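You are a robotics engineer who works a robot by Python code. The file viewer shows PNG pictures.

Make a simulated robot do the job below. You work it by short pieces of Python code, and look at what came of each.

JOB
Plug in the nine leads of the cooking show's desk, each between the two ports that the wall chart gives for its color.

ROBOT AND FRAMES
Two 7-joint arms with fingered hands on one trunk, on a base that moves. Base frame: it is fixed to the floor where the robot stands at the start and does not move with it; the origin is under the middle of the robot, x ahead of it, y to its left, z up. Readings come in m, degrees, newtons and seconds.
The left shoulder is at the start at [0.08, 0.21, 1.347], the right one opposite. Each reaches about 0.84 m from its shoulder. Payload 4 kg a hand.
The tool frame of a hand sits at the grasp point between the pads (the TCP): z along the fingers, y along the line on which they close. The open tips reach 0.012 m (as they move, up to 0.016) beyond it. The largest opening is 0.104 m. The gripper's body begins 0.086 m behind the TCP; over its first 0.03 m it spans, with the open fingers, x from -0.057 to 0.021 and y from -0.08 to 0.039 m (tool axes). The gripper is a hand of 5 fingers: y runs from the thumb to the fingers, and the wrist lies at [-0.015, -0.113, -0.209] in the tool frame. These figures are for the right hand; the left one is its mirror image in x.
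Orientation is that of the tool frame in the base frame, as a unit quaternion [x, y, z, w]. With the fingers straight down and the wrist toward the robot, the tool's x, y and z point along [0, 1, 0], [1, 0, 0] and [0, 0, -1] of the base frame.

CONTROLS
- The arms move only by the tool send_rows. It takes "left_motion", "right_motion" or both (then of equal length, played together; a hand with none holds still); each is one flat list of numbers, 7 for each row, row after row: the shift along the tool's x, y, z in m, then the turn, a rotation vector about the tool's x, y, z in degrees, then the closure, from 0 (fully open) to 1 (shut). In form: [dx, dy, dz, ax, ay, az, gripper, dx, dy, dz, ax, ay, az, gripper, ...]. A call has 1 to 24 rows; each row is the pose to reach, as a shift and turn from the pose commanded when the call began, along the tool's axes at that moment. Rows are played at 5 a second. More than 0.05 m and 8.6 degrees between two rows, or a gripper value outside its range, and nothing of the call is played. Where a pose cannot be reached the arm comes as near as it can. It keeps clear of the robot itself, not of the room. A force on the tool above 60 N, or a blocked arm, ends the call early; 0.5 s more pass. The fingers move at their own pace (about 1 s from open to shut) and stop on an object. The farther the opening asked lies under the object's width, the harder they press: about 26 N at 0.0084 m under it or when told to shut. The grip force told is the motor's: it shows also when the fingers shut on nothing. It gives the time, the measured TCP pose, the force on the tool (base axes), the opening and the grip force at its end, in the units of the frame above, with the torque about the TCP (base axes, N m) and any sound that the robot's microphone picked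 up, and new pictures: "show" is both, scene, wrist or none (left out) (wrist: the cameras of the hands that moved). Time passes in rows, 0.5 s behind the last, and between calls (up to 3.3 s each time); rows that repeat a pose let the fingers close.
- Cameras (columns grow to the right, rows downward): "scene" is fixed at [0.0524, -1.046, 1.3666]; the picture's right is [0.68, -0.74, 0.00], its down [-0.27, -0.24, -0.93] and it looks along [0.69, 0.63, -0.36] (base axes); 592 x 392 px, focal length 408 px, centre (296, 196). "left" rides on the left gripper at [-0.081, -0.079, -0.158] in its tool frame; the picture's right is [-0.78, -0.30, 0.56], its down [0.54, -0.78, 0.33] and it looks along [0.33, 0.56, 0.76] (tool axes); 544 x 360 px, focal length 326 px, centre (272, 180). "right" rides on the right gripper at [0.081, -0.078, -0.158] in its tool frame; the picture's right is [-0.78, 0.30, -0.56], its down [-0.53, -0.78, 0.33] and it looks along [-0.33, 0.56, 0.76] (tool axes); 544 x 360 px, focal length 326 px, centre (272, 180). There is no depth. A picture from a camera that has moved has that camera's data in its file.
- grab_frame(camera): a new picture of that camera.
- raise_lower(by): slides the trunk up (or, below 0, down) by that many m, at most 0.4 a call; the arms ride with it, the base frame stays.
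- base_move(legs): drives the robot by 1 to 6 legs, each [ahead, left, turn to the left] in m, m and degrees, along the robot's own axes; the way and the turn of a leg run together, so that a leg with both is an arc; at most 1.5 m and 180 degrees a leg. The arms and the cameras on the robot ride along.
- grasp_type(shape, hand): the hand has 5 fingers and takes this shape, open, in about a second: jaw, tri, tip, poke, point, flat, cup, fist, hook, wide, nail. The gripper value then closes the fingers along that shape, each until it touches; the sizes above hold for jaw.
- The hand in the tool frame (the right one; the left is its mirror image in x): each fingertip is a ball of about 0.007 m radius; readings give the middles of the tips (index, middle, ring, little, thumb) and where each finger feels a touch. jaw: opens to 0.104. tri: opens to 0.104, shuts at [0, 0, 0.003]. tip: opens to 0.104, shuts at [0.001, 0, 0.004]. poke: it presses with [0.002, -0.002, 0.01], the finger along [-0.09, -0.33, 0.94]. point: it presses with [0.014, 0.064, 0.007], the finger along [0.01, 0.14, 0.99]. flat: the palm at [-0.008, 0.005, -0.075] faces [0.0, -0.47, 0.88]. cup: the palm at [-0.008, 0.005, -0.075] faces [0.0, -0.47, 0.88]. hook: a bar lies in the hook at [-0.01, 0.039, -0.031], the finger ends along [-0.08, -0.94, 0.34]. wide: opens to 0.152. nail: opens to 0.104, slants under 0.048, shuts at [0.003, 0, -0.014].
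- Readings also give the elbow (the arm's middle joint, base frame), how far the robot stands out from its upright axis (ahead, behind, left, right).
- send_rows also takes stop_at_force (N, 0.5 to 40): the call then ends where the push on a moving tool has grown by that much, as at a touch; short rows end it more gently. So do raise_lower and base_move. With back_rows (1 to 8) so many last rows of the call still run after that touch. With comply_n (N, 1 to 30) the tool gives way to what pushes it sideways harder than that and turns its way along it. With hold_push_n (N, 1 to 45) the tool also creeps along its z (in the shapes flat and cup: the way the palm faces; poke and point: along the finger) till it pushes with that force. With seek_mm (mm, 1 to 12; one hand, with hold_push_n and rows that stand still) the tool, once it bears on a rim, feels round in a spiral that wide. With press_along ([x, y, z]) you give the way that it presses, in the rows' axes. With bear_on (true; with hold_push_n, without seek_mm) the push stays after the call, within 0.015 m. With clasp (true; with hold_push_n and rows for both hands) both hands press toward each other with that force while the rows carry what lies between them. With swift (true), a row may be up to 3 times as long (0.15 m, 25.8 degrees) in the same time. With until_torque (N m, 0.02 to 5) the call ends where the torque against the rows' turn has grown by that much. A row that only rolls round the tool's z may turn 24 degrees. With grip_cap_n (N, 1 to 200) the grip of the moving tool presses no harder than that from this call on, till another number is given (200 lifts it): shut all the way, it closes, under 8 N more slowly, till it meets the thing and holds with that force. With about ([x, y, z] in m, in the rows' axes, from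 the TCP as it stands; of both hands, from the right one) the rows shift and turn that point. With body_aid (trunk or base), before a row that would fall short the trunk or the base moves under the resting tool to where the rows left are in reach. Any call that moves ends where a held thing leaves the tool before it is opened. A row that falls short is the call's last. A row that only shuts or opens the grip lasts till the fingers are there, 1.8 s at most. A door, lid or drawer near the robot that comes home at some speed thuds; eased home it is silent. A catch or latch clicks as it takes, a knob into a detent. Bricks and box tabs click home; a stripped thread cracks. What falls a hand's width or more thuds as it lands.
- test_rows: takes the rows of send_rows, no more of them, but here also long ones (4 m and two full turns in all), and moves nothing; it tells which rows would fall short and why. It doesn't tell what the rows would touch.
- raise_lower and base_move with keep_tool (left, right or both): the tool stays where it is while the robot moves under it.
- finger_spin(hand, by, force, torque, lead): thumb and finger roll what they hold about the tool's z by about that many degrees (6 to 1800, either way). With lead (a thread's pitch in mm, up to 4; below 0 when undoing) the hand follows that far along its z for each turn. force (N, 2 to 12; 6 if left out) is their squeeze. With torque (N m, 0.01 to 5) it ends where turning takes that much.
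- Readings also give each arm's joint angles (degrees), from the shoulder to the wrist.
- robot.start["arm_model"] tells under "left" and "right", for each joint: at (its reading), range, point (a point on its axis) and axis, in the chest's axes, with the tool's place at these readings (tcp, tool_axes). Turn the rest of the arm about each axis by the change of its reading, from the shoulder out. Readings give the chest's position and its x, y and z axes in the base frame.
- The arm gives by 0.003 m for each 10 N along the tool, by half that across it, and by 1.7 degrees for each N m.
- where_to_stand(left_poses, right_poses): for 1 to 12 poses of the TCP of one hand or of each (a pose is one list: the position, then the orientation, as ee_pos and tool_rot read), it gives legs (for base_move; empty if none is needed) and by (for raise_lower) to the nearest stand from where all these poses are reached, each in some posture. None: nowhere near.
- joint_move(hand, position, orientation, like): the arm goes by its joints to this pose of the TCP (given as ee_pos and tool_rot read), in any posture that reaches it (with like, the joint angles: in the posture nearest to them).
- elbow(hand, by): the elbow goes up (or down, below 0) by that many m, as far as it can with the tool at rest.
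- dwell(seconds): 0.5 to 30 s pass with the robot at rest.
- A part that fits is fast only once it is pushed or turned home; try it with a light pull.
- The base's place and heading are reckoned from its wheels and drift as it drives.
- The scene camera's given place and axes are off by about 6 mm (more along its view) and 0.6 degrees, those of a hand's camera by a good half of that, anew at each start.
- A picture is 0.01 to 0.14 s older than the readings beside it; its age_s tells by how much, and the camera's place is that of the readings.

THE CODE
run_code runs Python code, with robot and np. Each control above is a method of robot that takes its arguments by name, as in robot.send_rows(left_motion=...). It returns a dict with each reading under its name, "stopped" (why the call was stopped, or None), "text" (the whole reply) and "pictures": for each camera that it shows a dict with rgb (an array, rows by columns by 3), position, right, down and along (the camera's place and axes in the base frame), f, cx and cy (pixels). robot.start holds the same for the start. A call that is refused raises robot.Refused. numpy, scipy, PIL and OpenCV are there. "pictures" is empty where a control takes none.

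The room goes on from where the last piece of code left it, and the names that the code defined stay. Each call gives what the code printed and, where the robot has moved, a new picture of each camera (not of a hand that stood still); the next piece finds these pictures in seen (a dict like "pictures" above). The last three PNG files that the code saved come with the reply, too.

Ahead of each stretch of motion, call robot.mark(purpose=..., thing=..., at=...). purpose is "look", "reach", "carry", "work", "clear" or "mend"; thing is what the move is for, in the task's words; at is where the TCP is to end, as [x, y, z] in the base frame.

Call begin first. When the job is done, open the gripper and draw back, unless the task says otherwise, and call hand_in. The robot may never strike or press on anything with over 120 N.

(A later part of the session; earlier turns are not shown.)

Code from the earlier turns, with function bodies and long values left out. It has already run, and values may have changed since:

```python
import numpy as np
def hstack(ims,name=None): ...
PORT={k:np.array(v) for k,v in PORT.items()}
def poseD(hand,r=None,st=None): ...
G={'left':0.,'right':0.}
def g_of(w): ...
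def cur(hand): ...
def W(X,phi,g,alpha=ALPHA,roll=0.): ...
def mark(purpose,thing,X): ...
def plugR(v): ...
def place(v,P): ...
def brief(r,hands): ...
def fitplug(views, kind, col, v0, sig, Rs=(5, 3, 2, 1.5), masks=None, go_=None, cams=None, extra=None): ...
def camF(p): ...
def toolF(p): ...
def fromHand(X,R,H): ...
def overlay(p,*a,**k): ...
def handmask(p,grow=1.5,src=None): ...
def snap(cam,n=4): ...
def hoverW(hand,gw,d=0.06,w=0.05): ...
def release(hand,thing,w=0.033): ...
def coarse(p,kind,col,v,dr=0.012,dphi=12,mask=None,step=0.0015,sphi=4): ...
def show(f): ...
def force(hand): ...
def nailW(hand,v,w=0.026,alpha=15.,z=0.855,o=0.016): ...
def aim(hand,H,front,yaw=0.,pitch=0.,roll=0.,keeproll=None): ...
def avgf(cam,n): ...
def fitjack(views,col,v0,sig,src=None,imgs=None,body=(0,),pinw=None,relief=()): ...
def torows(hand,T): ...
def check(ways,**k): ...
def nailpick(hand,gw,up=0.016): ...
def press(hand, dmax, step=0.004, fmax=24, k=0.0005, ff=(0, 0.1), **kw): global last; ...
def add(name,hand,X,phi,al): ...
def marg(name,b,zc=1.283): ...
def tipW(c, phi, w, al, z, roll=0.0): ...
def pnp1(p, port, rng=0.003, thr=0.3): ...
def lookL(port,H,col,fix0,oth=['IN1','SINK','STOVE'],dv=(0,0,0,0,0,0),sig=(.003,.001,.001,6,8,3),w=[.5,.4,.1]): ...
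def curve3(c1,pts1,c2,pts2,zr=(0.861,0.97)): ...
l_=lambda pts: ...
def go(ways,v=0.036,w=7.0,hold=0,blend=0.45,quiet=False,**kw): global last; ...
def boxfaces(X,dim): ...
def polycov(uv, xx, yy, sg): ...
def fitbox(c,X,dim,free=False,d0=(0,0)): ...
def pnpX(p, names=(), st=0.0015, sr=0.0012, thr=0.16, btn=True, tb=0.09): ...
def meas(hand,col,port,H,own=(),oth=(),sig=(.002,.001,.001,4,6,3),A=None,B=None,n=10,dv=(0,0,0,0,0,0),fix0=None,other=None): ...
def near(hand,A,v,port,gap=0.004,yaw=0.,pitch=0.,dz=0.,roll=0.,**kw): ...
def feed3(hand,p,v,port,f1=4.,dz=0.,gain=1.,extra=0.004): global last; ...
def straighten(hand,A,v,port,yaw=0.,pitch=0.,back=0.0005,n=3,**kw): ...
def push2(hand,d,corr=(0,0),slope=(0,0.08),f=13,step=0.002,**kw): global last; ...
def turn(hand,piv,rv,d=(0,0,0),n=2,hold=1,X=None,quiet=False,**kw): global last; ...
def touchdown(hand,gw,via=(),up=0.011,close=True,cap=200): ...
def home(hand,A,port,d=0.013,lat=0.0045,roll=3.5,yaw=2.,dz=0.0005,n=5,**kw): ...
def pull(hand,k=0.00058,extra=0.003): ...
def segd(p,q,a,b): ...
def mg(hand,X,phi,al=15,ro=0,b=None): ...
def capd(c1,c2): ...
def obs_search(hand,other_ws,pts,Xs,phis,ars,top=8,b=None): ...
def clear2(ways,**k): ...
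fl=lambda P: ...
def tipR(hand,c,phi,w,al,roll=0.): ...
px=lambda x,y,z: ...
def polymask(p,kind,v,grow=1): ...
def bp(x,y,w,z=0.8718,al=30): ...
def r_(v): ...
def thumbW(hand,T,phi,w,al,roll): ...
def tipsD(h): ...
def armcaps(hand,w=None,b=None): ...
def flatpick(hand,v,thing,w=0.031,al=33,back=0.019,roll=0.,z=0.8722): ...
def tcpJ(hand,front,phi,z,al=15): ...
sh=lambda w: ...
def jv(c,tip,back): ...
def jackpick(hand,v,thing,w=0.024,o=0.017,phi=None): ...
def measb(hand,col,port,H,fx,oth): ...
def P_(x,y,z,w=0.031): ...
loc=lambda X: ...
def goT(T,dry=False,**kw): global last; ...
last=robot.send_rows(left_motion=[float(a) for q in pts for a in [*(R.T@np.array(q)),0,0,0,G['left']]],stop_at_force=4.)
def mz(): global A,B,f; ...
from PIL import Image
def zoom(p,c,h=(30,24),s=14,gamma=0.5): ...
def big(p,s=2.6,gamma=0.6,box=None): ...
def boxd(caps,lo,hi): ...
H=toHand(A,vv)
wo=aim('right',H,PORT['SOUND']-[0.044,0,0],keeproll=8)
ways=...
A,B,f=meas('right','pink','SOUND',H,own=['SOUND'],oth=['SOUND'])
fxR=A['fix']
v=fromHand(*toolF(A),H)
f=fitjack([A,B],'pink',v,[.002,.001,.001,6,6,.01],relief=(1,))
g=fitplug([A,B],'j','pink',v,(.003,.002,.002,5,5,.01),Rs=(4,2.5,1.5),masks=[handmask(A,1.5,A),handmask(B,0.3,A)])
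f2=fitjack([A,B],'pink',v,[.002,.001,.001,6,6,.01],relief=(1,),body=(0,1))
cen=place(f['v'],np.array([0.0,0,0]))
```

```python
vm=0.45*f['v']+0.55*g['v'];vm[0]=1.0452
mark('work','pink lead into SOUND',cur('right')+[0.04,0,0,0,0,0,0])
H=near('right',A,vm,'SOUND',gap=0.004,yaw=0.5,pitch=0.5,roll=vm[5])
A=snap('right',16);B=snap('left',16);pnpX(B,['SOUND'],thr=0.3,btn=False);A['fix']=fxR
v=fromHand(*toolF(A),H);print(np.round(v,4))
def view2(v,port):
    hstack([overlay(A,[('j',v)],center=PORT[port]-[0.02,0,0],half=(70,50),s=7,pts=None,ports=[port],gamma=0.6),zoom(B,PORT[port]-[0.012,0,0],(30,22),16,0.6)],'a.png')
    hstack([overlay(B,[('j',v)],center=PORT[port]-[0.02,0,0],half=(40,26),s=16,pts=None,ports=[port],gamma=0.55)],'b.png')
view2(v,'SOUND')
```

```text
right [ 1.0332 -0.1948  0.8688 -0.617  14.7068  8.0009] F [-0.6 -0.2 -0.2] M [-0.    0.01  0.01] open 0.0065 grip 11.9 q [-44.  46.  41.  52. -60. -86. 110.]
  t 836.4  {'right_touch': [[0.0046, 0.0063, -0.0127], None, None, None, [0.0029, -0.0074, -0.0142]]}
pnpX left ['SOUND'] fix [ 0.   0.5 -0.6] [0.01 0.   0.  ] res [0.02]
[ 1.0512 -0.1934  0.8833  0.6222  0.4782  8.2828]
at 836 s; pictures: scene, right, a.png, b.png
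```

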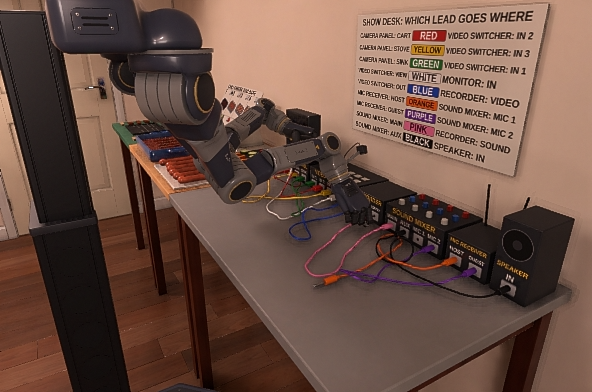

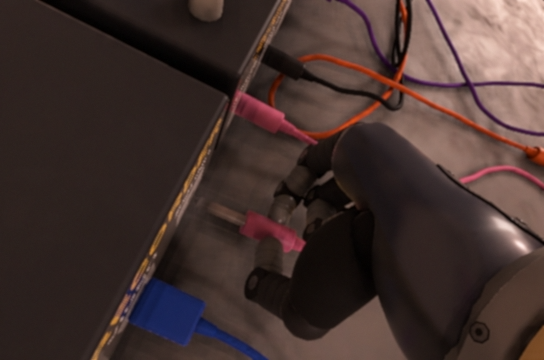

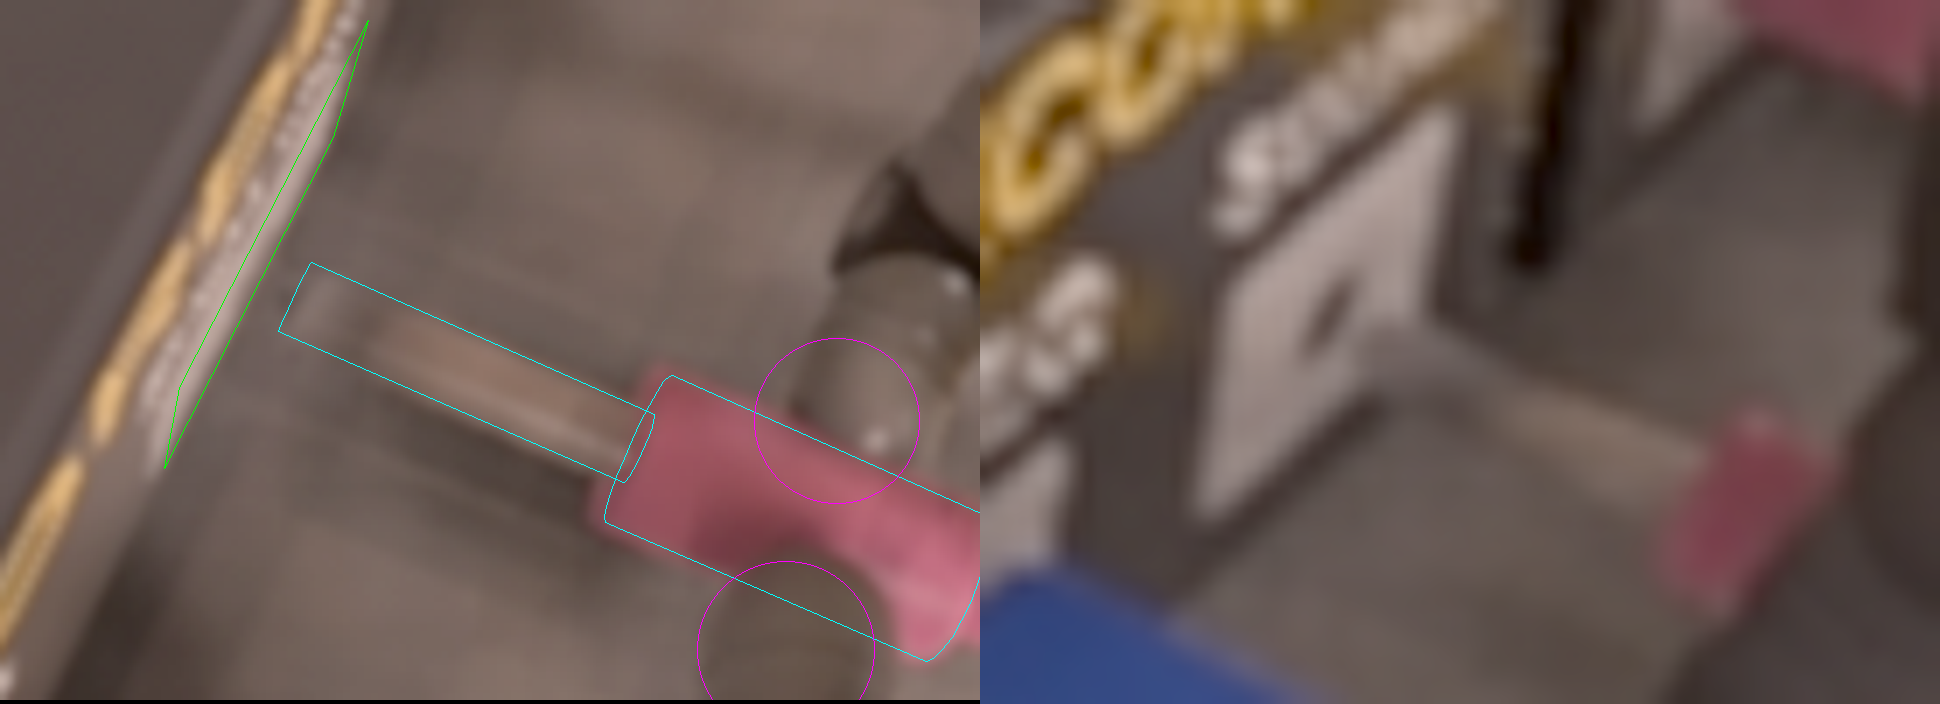

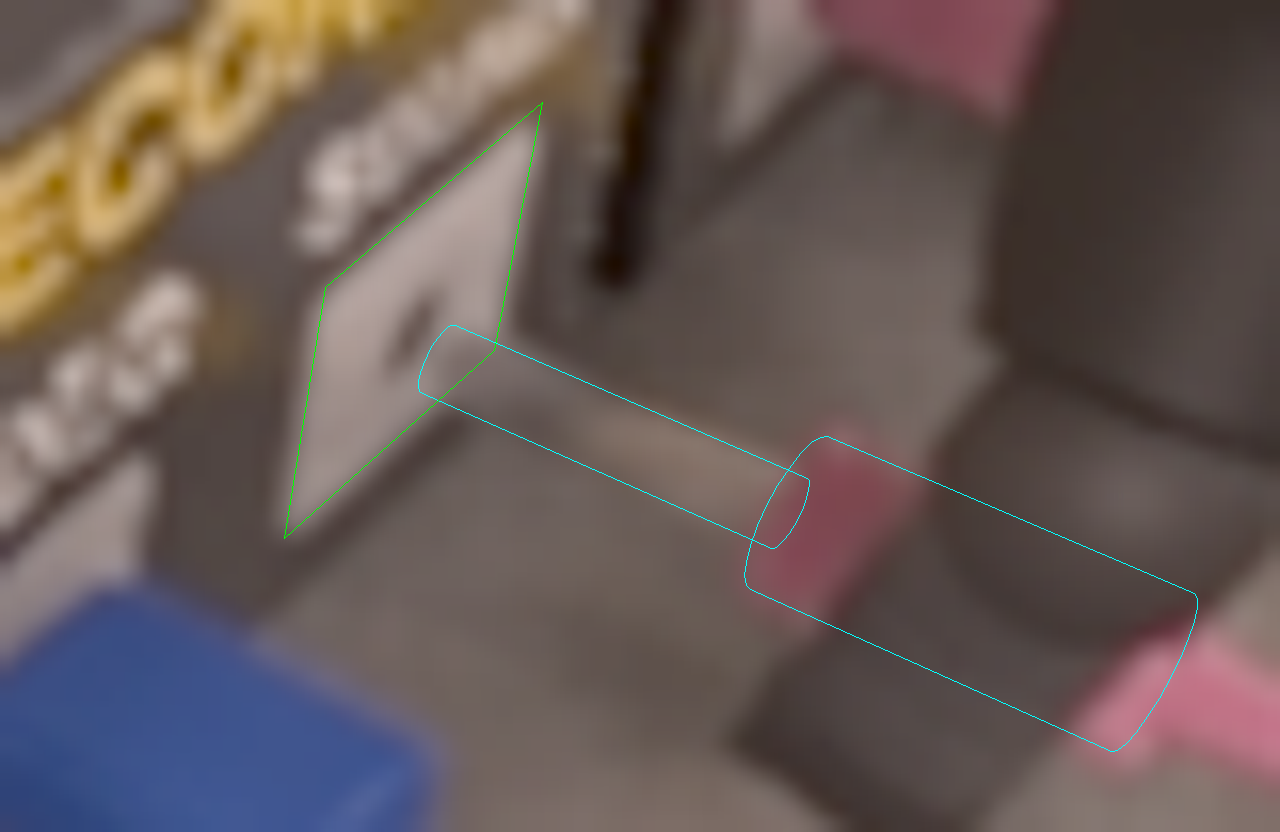

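```python
print(toolF(A)[0],A['tool'][0] if isinstance(A['tool'],tuple) else A['tool'],poseD('right')[0],PORT['SOUND'])
A0=dict(A);A0['fix']=(np.zeros(3),np.eye(3))
gb=fitplug([A0],'h','blue',np.array([PORT['VIDEO'][0]-0.0013,PORT['VIDEO'][1],PORT['VIDEO'][2],0,0,0]),(.003,.003,.0001,3,.1,.1),masks=[handmask(A0)]);show(gb);print('blue',np.round((gb['v'][:3]-PORT['VIDEO'])*1e3,1))
gp=fitplug([A0],'j','pink',np.array([PORT['MAIN'][0]-0.001,PORT['MAIN'][1],PORT['MAIN'][2],0,0,0]),(.003,.003,.0001,3,.1,.01),masks=[handmask(A0)]);show(gp);print('pink',np.round((gp['v'][:3]-PORT['MAIN'])*1e3,1))
overlay(A0,[('h',gb['v']),('j',gp['v'])],center=PORT['SOUND']-[0.015,0,0],half=(130,140),s=4,pts=np.concatenate([gb['pts'][0],gp['pts'][0]]),ports=['SOUND','VIDEO','MAIN'],gamma=0.6).save('a.png')
```

```text
[ 1.0353 -0.1934  0.8683] [ 0.9445 -0.4768  0.8683] [ 1.0332 -0.1948  0.8688] [ 1.085  -0.1954  0.8842]
[ 1.0829 -0.1374  0.8841 -0.3749  0.0003 -0.0019] med 0.23 n 59 bias [-0.75] sd [0.1 0.6 0.1] [0.8 0.1 0.1]
blue [-2.1  1.8 -0. ]
[ 1.0826 -0.2632  0.8842 -1.0787  0.0021 -0.    ] med 0.13 n 99 bias [1.05] sd [0.1 0.1 0.1] [0.6 0.1 0. ]
pink [-2.4  2.4 -0. ]
at 836 s; pictures: a.png
```

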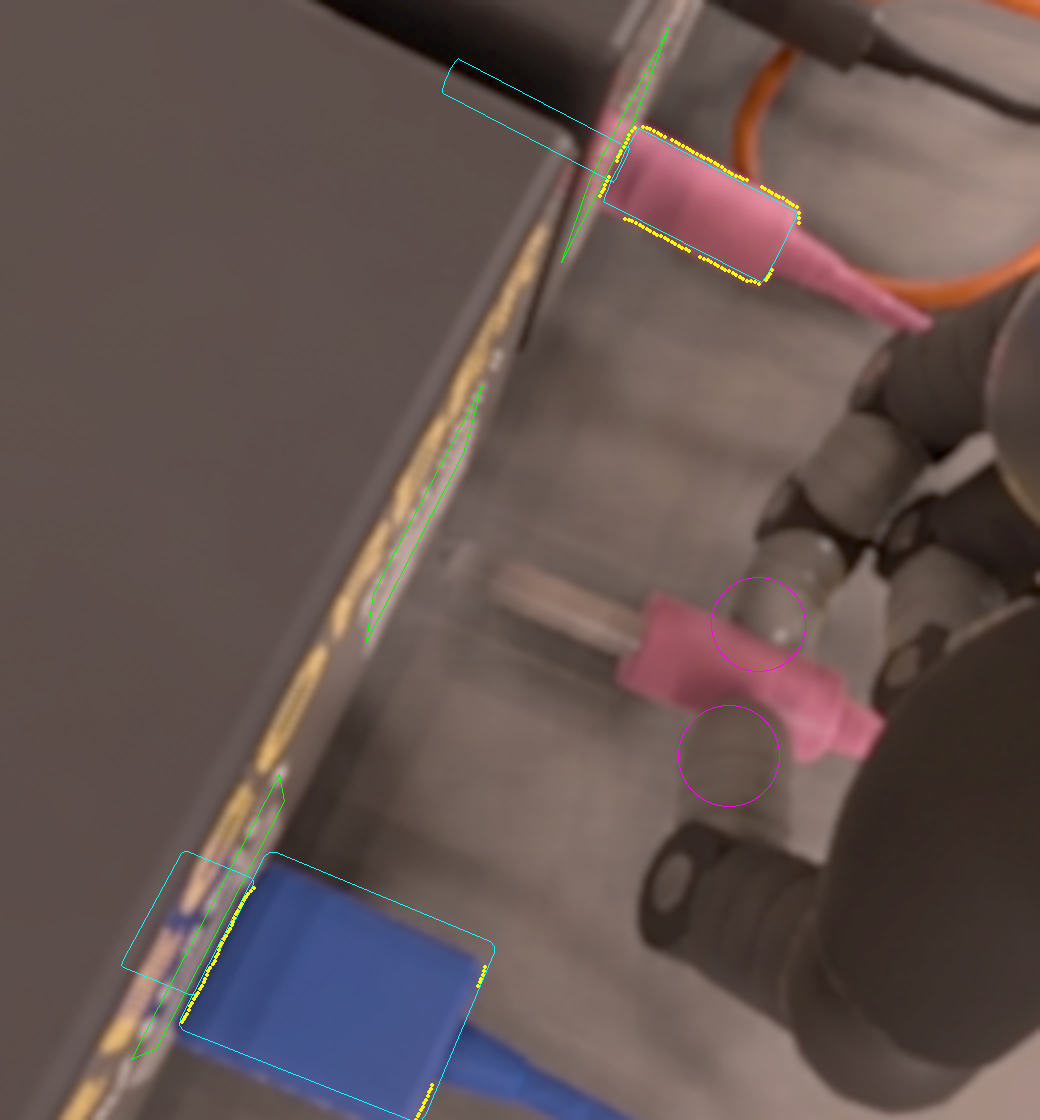

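```python
A['fix']=fxR=(np.array([0.0012,-0.0027,0]),np.eye(3))
v=np.array([1.0512,0,0,0.6,-0.8,8.3]);t=PORT['SOUND']+[-0.0038,0.0002,-0.0017];v[:3]=t-plugR(v)@[0.03,0,0];print(np.round(v,4))
H=feed3('right',A,v,'SOUND',f1=4,gain=1.0)
print(last['stopped'],last.get('heard'))
A=snap('right',10);B=snap('left',10);pnpX(B,['SOUND'],thr=0.3,btn=False);A['fix']=fxR
v=fromHand(*toolF(A),H);print(np.round(v,4),np.round((place(v,np.array([.03,0,0]))-PORT['SOUND'])*1e3,1))
view2(v,'SOUND')
```

```text
[ 1.0512 -0.1955  0.8829  0.6    -0.8     8.3   ]
right [ 1.0483 -0.1941  0.8708 -0.6067 14.82    8.0179] F [0.3 1.3 0.7] M [-0.03  0.03 -0.01] open 0.0069 grip 19.9 q [-41.  49.  40.  48. -60. -84. 111.]
  t 838.9 stopped in row 10 (right hand): the force on the tool changed by as much as was asked; the commanded pose now lies on the row's line, as far along as the tool got {'right_touch': [[0.0043, 0.0053, -0.0133], None, None, None, [0.0038, -0.0083, -0.0144]]}
stopped in row 10 (right hand): the force on the tool changed by as much as was asked; the commanded pose now lies on the row's line, as far along as the tool got None
pnpX left ['SOUND'] fix [ 0.1  0.9 -1.1] [0.02 0.   0.01] res [0.03]
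[ 1.0649 -0.1974  0.8847  0.596  -0.8038  8.1918] [ 9.9 -1.6  0.1]
at 839 s; pictures: scene, right, a.png, b.png
```

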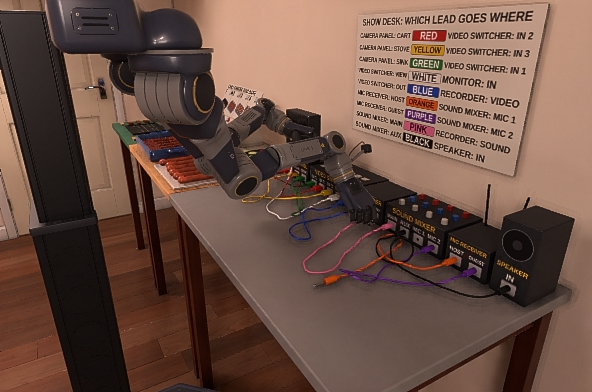

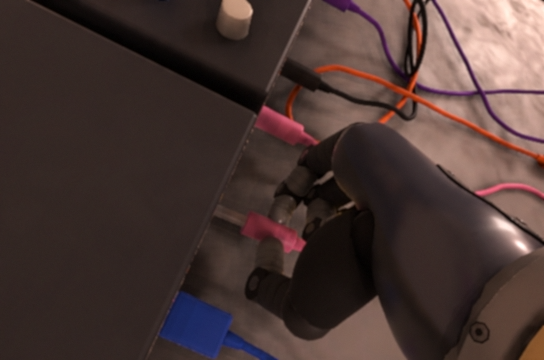

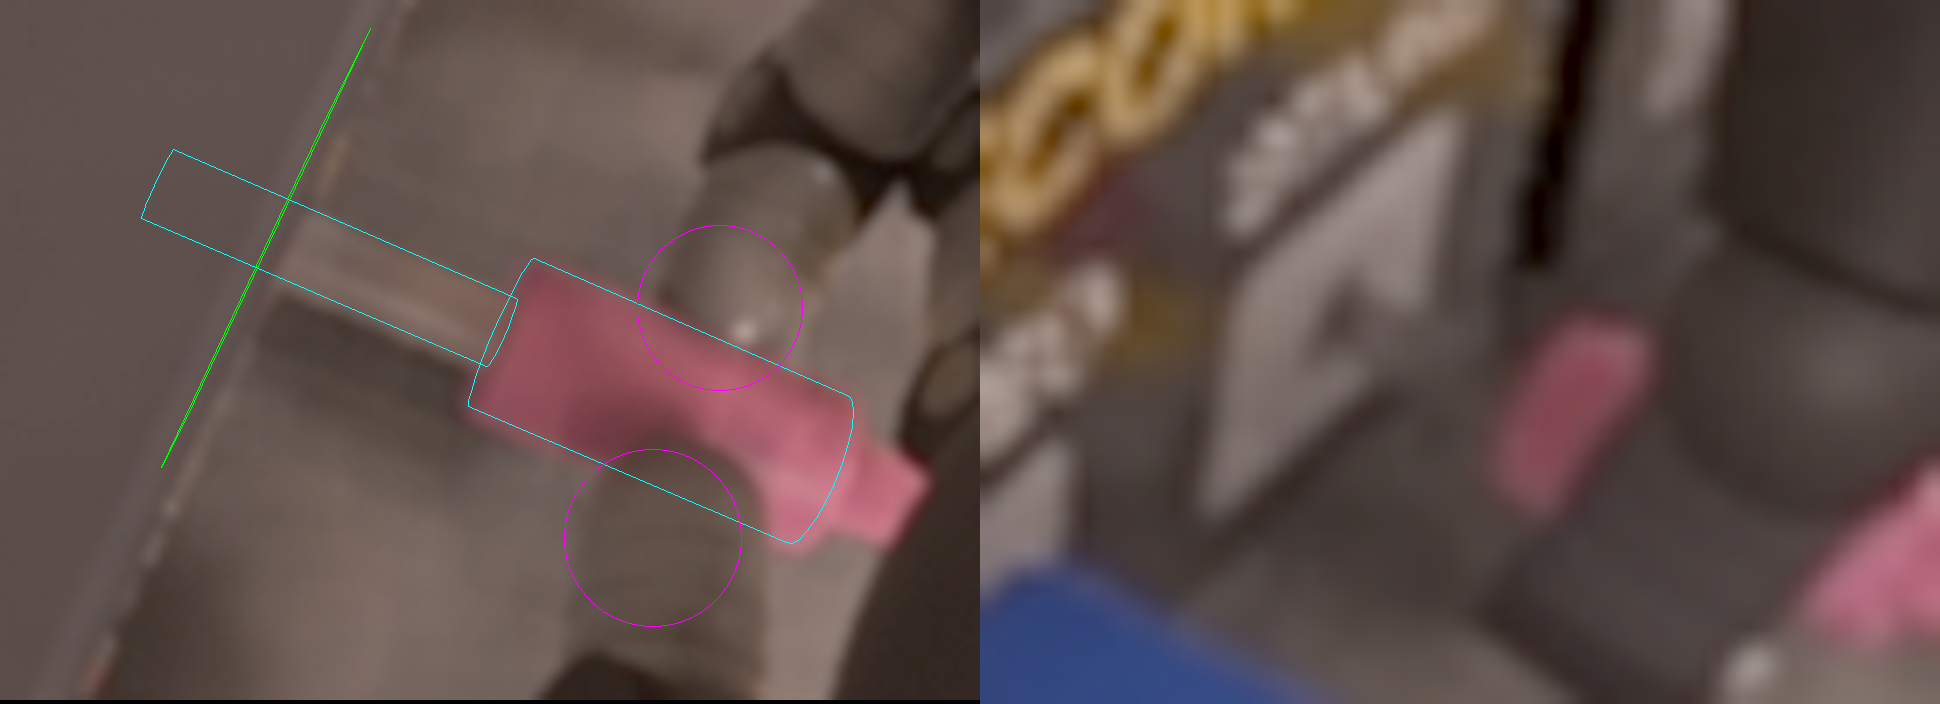

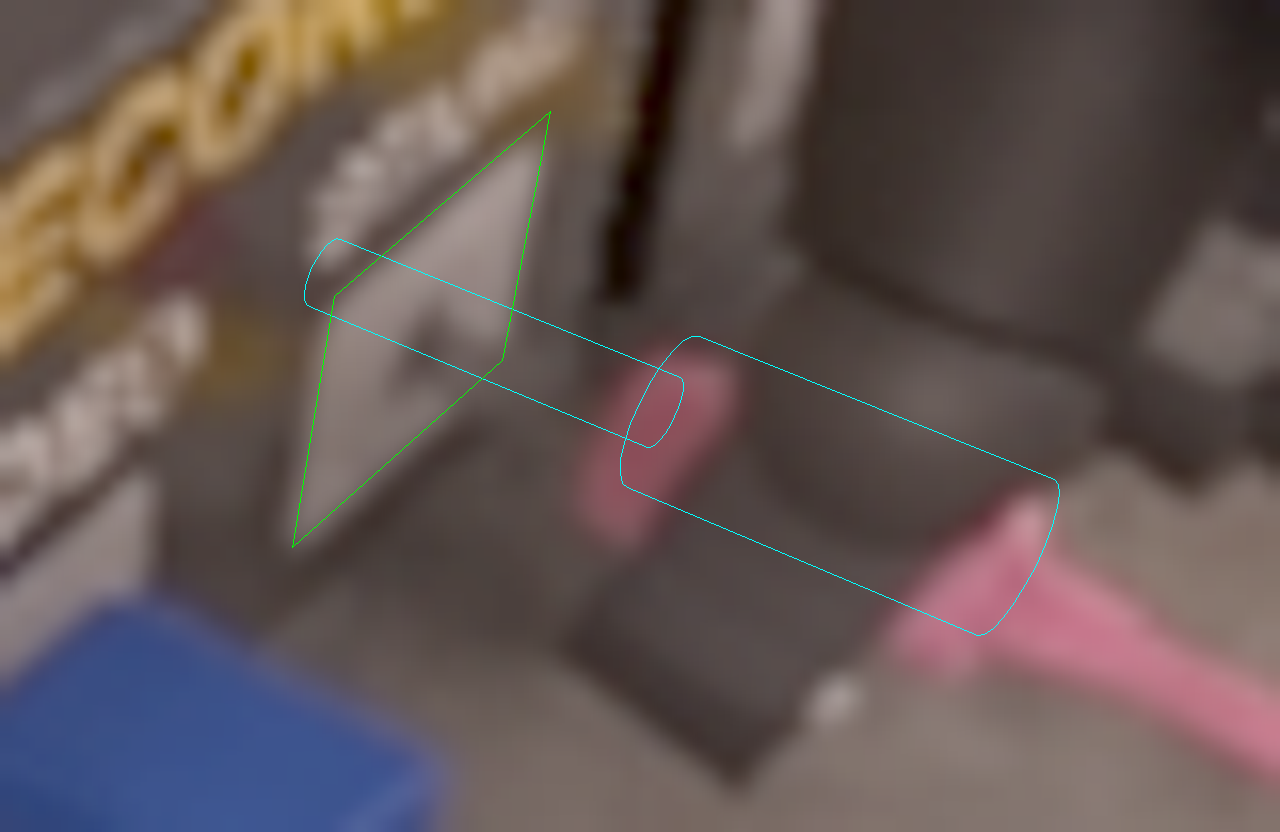

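```python
h=press('right',0.032,step=0.004,fmax=21)
if h=='snap':
    ok=pull('right');print(ok)
```

```text
s 4 corr [0.7 0.8] went [-0.9 -0.1 -1.6] F [-6.  -1.5  0.2] M [ 0.05 -0.03 -0.15] 0.0066 None None
  s 8 corr [-0.8  0.5] went [ 4.5 -1.3  0.4] F [-4.4  0.8  0.2] M [ 0.03 -0.05  0.02] 0.0066 None None
  s 12 corr [0.4 0.5] went [ 7.9 -0.2  0.7] F [-7.2  1.9  0.8] M [-0.04 -0.11  0.  ] 0.0066 None None
  s 16 corr [0.9 0.8] went [11.8 -0.2 -0.6] F [-11.2   1.5   0.4] M [-0.01 -0.12  0.01] 0.0066 None None
  s 20 corr [0.7 0.6] went [14.3  1.4  0.2] F [-9.8  0.8 -0.5] M [-0.03 -0.09  0.02] 0.0066 None None
  s 24 corr [0.4 0.2] went [17.7  1.2 -0.1] F [-8.2  0.2  0. ] M [ 0.01 -0.09 -0.03] 0.0066 None None
  s 28 corr [0.1 0.4] went [20.8  0.5  0.2] F [-11.8  -0.7  -0.7] M [ 0.04 -0.14 -0.06] 0.0065 snap None
pull from -11.8 to [ 3.7  0.5 -2.3] moved mm -2.4 None
True
at 844 s; pictures: scene, right
```

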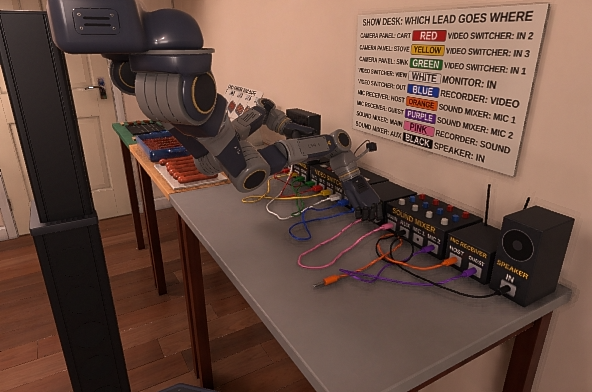

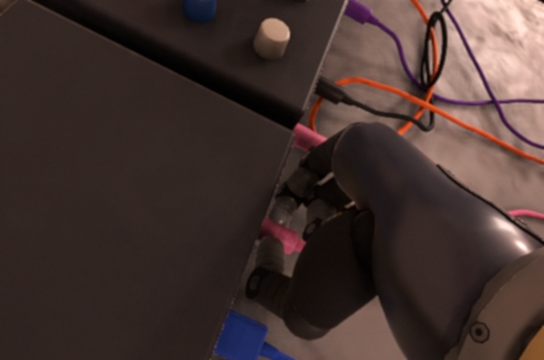

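```python
S=snap('scene',16)
big(S,s=8,gamma=0.7,box=(285,215,485,315)).save('a.png')
Bl=snap('left',10);big(Bl,s=2.6).save('b.png')
```

```text
at 844 s; pictures: a.png, b.png
```

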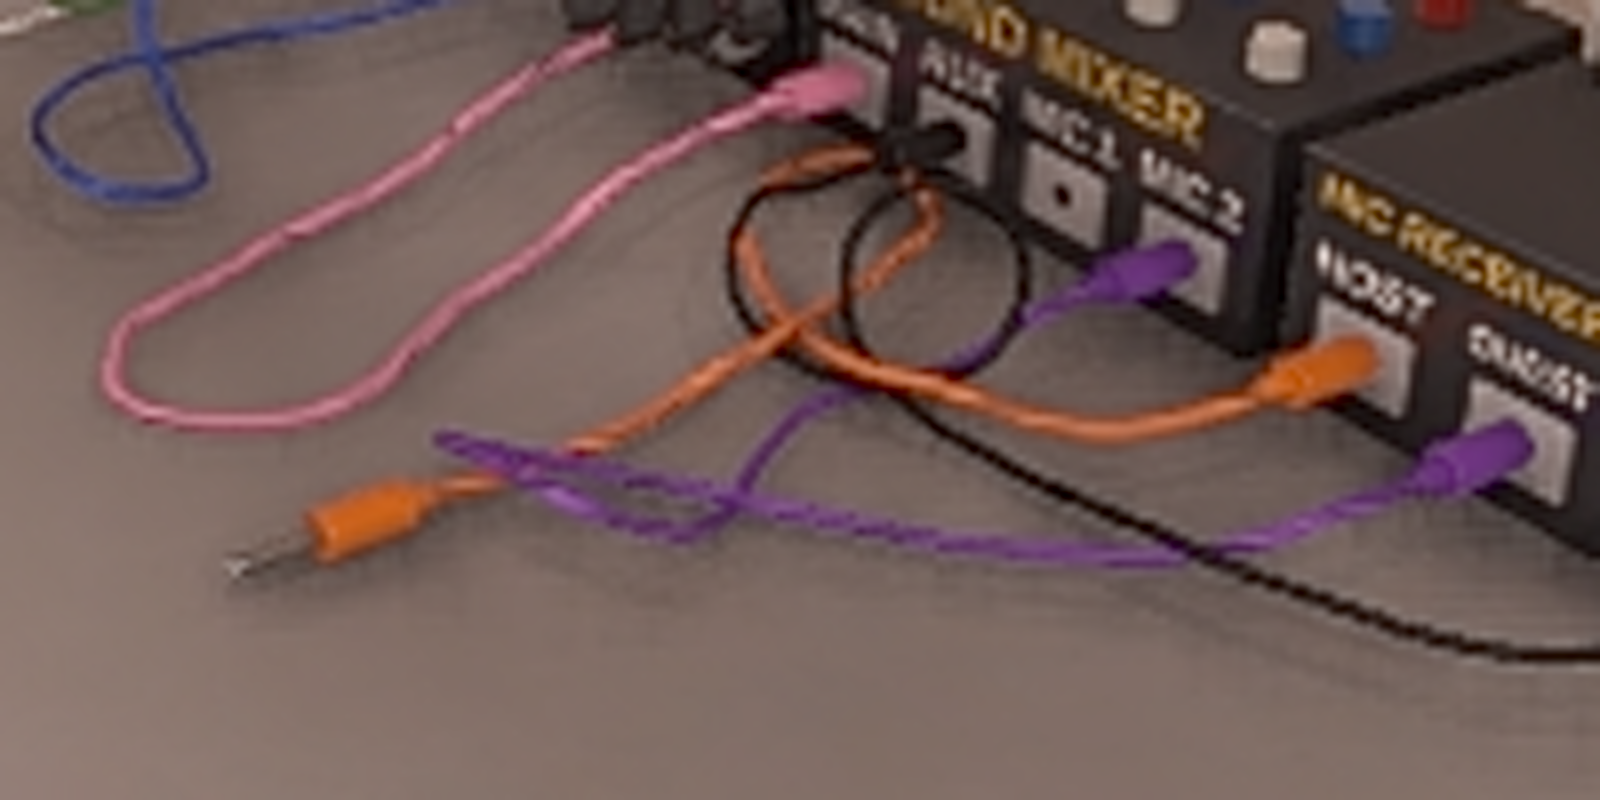

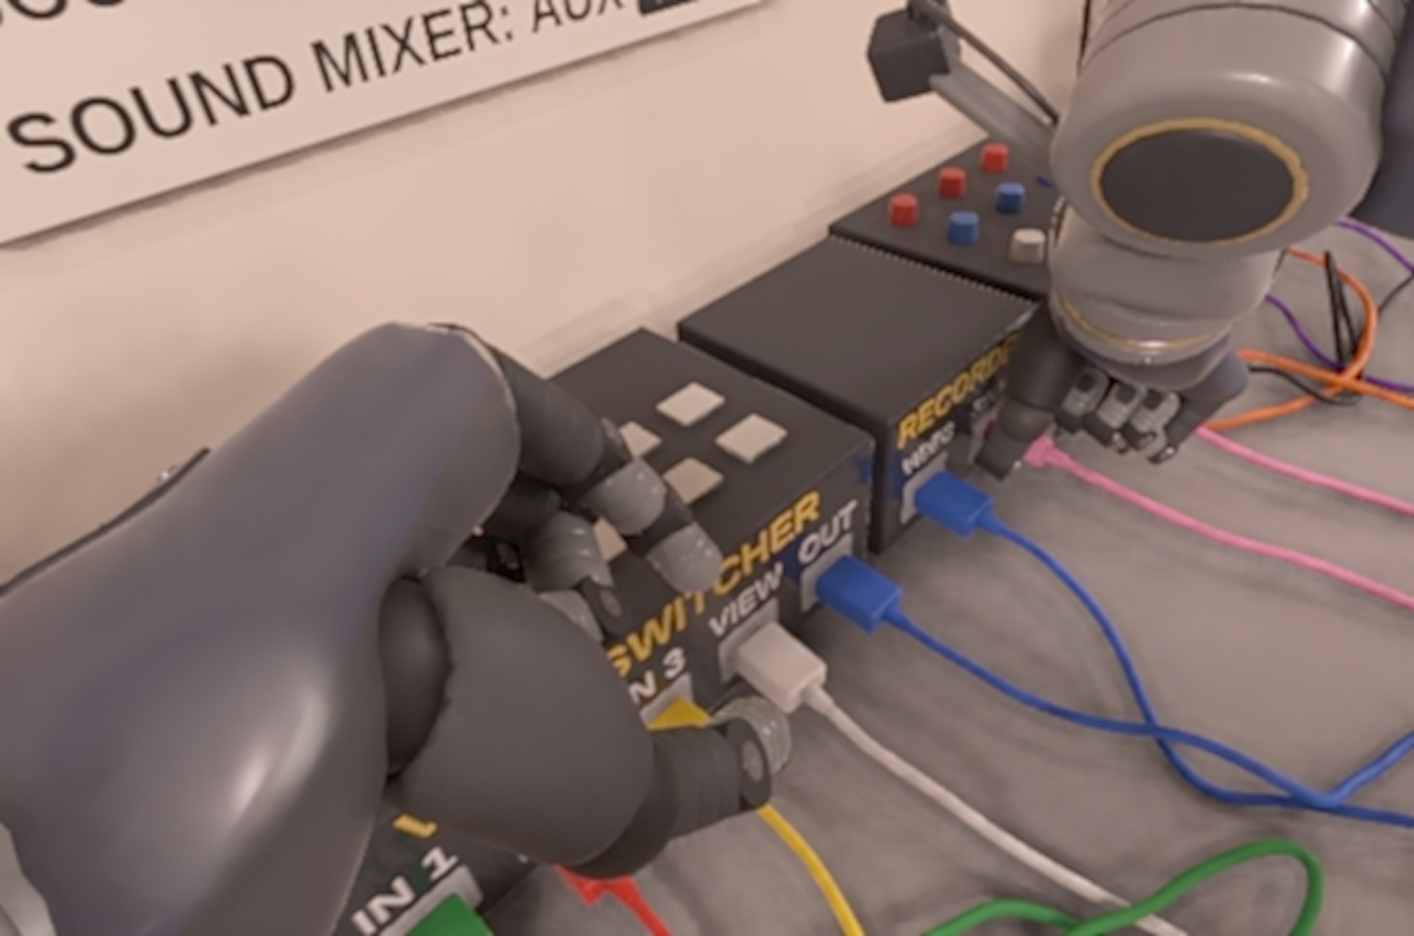

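```python
cS=camF(S);vO=jv(cS,(313.5,286.3),(337.5,277.5));vO[3]%=360;print(np.round(vO,4))
hO=hoverW('right',nailW('right',vO,w=0.024,o=0.017),0.06,0.024);print(np.round(hO,3))
cr=cur('right');g1=g_of(0.021);g2=g_of(0.024)
wr=[cr+[-0.012,0,0.03,0,0,0,0],W((1.0,-0.21,0.97),18,g2,15,4),W((0.92,-0.27,1.0),75,g2,15,0),W((0.84,-0.35,0.98),140,g2,15,0),hO];wr[0][6]=g1
gl=G['left']
wl=[W((1.022,0.045,1.0),-118,gl,36,15),W((1.02,-0.02,1.005),-113,gl,36,17),W((1.02,-0.13,1.0),-105,gl,36,20)]
ways={'right':wr,'left':wl}
print(check(ways,w=8));clear2(ways,w=8)
# future: right at MIC1
wm=aim('right',H,PORT['MIC1']-[0.044,0,0],keeproll=8);wm[6]=1;print(np.round(wm,3),capd(armcaps('left',wl[-1]),armcaps('right',wm)))
```

```text
[  0.7879  -0.3822   0.8675 181.7417   0.       0.    ]
[  0.793  -0.406   0.909 181.742  15.      0.      0.769]
26 rows: ['every row is in reach']
True
arm-arm clearance cm [8, 9, 12, 14, 15, 15, 16, 17, 18, 18, 19, 19, 20, 20, 21, 21, 22, 23, 23, 24, 24, 25, 25, 25, 26, 26]
[ 1.025 -0.361  0.869 -1.084 15.596  8.     1.   ] 0.07713560241071787
at 844 s; pictures: scene
```

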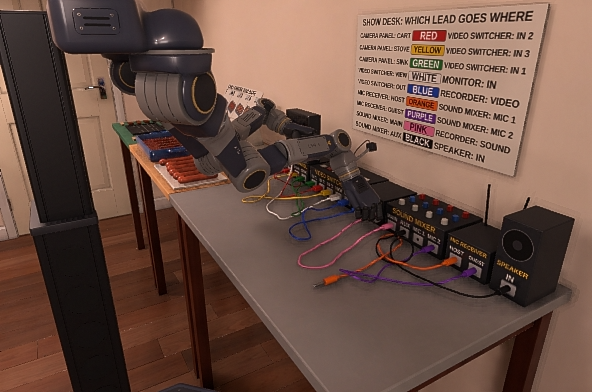

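```python
release('right','pink lead',0.021);print(last.get('heard'),force('right'))
mark('reach','orange lead plug',hO)
go(ways,w=8,hold=1)
A=snap('right',10)
v=coarse(A,'j','orange',vO,dr=0.015);print(np.round(v,4))
f=fitjack([A],'orange',v,[.003,.003,.0003,6,.5,.01],relief=(0,));show(f)
hstack([overlay(A,[('j',f['v'])],center=place(f['v'],np.array([-0.01,0,0.])),half=(120,80),s=5,pts=np.concatenate([f['pts'][0],f['cpts'][0]]),gamma=0.6)],'a.png')
```

```text
None [ 0.0995  0.3466 -0.2   ]
right [  0.7924  -0.4025   0.9078 181.3907  14.9132  -0.4218] F [-0.2 -0.1  0.4] M [ 0.03 -0.    0.  ] open 0.0226 grip 0.1 q [  71.   38.  -63.   83.   73. -115.  -81.]
left [   1.0213   -0.1323    1.0013 -105.1224   36.0804   19.7108] F [-0.6 -0.2  0.1] M [ 0.02 -0.04 -0.03] open 0.0297 grip 0.1 q [-37.  27.  38.  87.  34. -64. -17.]
  t 852.9  
[  0.7969  -0.3727   0.8675 185.7417   0.       0.    ]
[  0.7993  -0.3704   0.8675 185.3464  -0.0044  -0.    ] med 0.35 n 21 bias [-0.6] sd [0.5 0.3 0.3] [0.5 0.5 0. ]
at 853 s; pictures: scene, right, left, a.png
```

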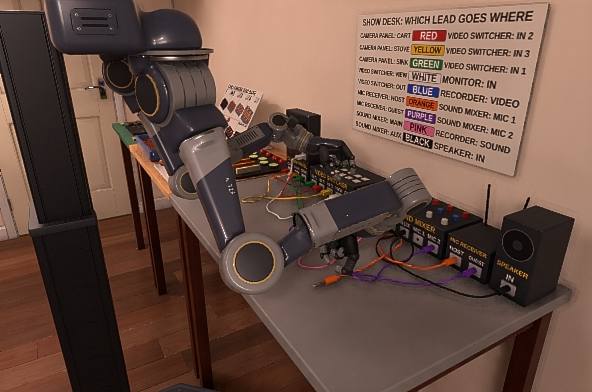

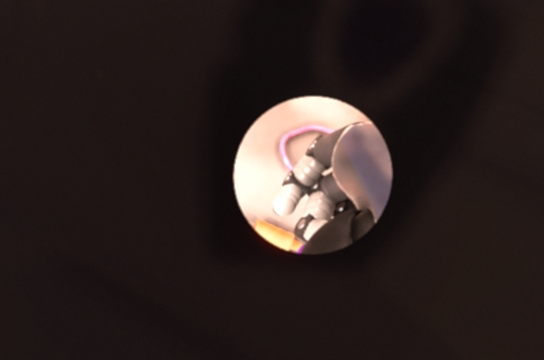

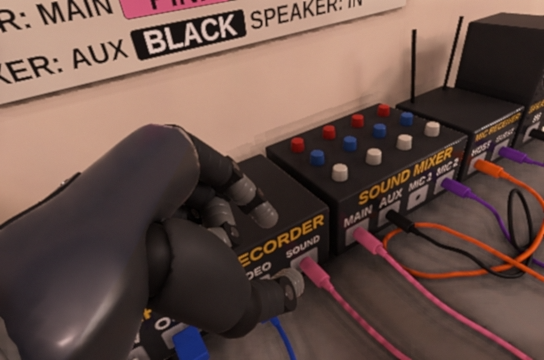

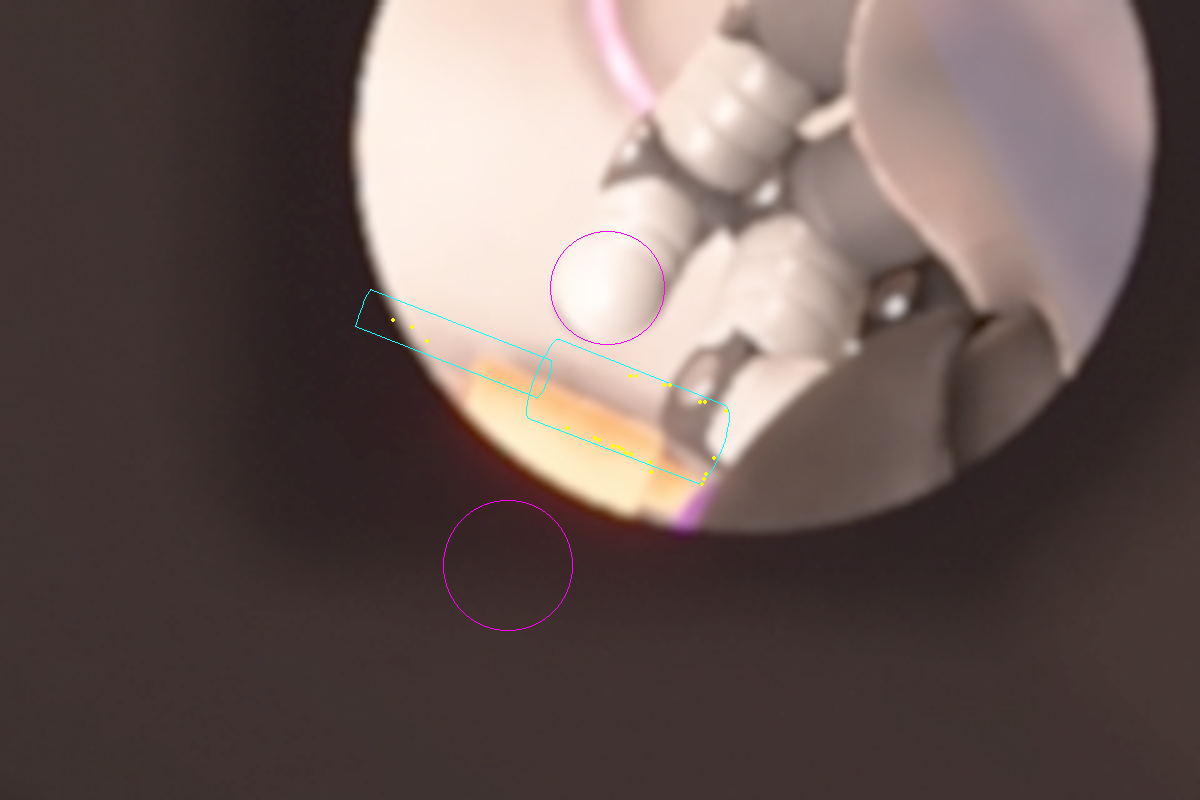

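```python
print(last['text'])
caps=armcaps('right');cp=camF(A)['position']
for a,b,r in caps: print(np.round(a,3),np.round(b,3),r)
print('cam',np.round(cp,3))
print([ (j['range']) for j in robot.start['arm_model']['right']['joints']] if 'joints' in robot.start['arm_model']['right'] else robot.start['arm_model']['right'].keys())
hstack([overlay(A,[('j',vO)],center=place(vO,np.array([-0.01,0,0.])),half=(80,60),s=6,pts=None,gamma=1.5)],'a.png')
```

```text
t: 852.9
left_ee_pos: [0.951, -0.4157, 1.0013]
left_tool_rot: [0.848, 0.402, -0.19, 0.289]
left_wrist_force: [-0.6, 0.0, 0.1]
left_moment: [0.01, -0.04, -0.03]
left_opening: 0.0297
left_grip_force: 0.1
left_shape: tip
left_fingertips: [[-0.0004, 0.0206, 0.0036], [0.0084, -0.0044, -0.0474], [0.0244, -0.0067, -0.0552], [0.0361, -0.0071, -0.0623], [0.0001, -0.0232, 0.0031]]
left_joint angles: [-36.9, 27.0, 38.5, 86.7, 33.8, -63.7, -16.7]
left_elbow: [0.6125, -0.1494, 1.0051]
right_ee_pos: [0.6508, -0.6037, 0.9078]
right_tool_rot: [0.14, 0.982, 0.022, -0.128]
right_wrist_force: [-0.2, 0.0, 0.4]
right_moment: [0.03, -0.01, 0.0]
right_opening: 0.0226
right_grip_force: 0.1
right_shape: nail
right_fingertips: [[0.0013, 0.0195, -0.0128], [-0.0078, -0.0041, -0.0472], [-0.0247, -0.0069, -0.0548], [-0.036, -0.0081, -0.0619], [0.0034, -0.0195, -0.0156]]
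right_joint angles: [70.6, 38.0, -63.1, 82.7, 72.9, -114.7, -81.1]
right_elbow: [0.4122, -0.6166, 1.0368]
left joints allow a turn about the tool's z of: [150.0, -190.0]
right joints allow a turn about the tool's z of: [160.0, -110.0]
trunk travel left (down, up): [-0.655, 0.185]
robot x, y, heading: [0.4127, -0.2164, -17.9]
stands out: [0.615, 0.27, 0.299, 0.461]
chest position: [0.4161, -0.2195, 1.2795]
chest axes: [[0.9515, -0.3076, -0.0022], [0.3076, 0.9515, 0.001], [0.0018, -0.0017, 1.0]]
[ 0.527 -0.316  1.283] [ 0.569 -0.487  1.037] 0.065
[ 0.569 -0.487  1.037] [ 0.863 -0.515  1.105] 0.06
[ 0.863 -0.515  1.105] [ 0.825 -0.412  0.972] 0.055
[ 0.825 -0.412  0.972] [ 0.798 -0.403  0.927] 0.045
[ 0.758 -0.482  1.081] [ 0.811 -0.465  1.066] 0.028
cam [ 0.757 -0.488  1.09 ]
dict_keys(['at', 'range', 'point', 'axis', 'slides', 'tcp', 'tool_axes'])
at 853 s; pictures: a.png
```

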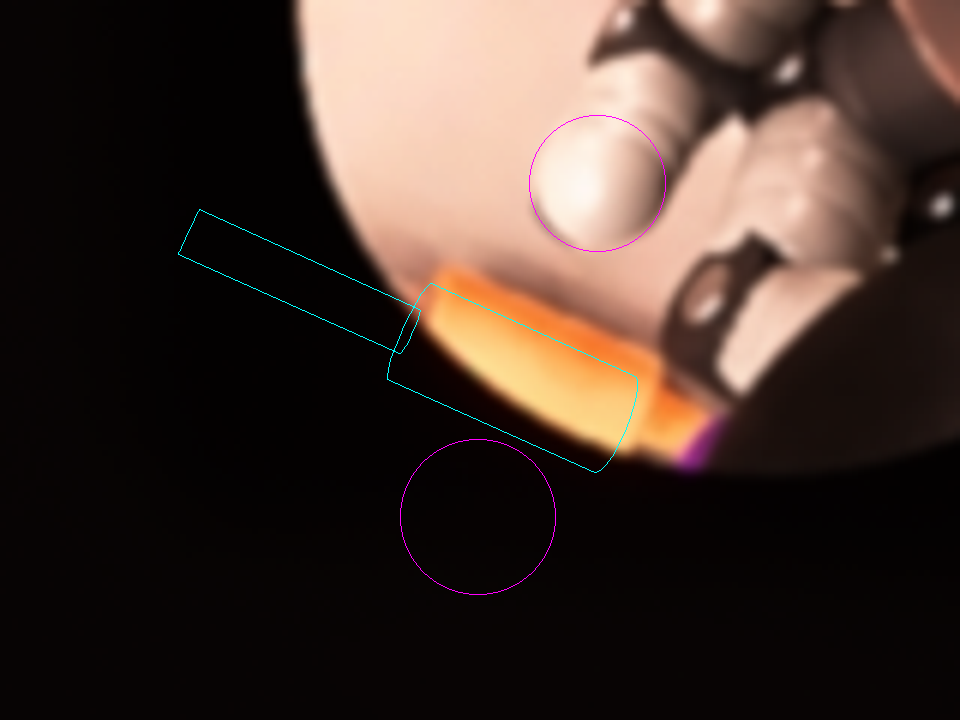

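```python
mark('mend','orange lead plug',cur('right'))
last=robot.elbow(hand='right',by=0.18);brief(last,['right']);print(last['right_elbow'])
A=snap('right',10)
v=coarse(A,'j','orange',vO,dr=0.008);print(np.round(v,4))
f=fitjack([A],'orange',v,[.003,.003,.0003,6,.5,.01],relief=(0,));show(f)
hstack([overlay(A,[('j',f['v'])],center=place(f['v'],np.array([-0.01,0,0.])),half=(120,80),s=5,pts=np.concatenate([f['pts'][0],f['cpts'][0]]),gamma=0.6)],'a.png')
Image.fromarray(A['rgb'].astype(np.uint8)).resize((1088,720),Image.BICUBIC).save('b.png')
```

```text
right [  0.7931  -0.4014   0.9067 181.4055  14.8971  -0.3094] F [ 0.2  0.1 -1.3] M [ 0.   -0.01  0.01] open 0.0226 grip 0.1 q [  73.   76. -111.   83.  119.  -76.  -85.]
  t 854.7  
[0.4023, -0.7362, 1.214]
[  0.7889  -0.3807   0.8675 185.7417   0.       0.    ]
[  0.7887  -0.3807   0.8675 183.2804  -0.0417   0.    ] med 0.16 n 107 bias [0.48] sd [0.2 0.2 0.3] [0.5 0.5 0. ]
at 855 s; pictures: scene, a.png, b.png
```

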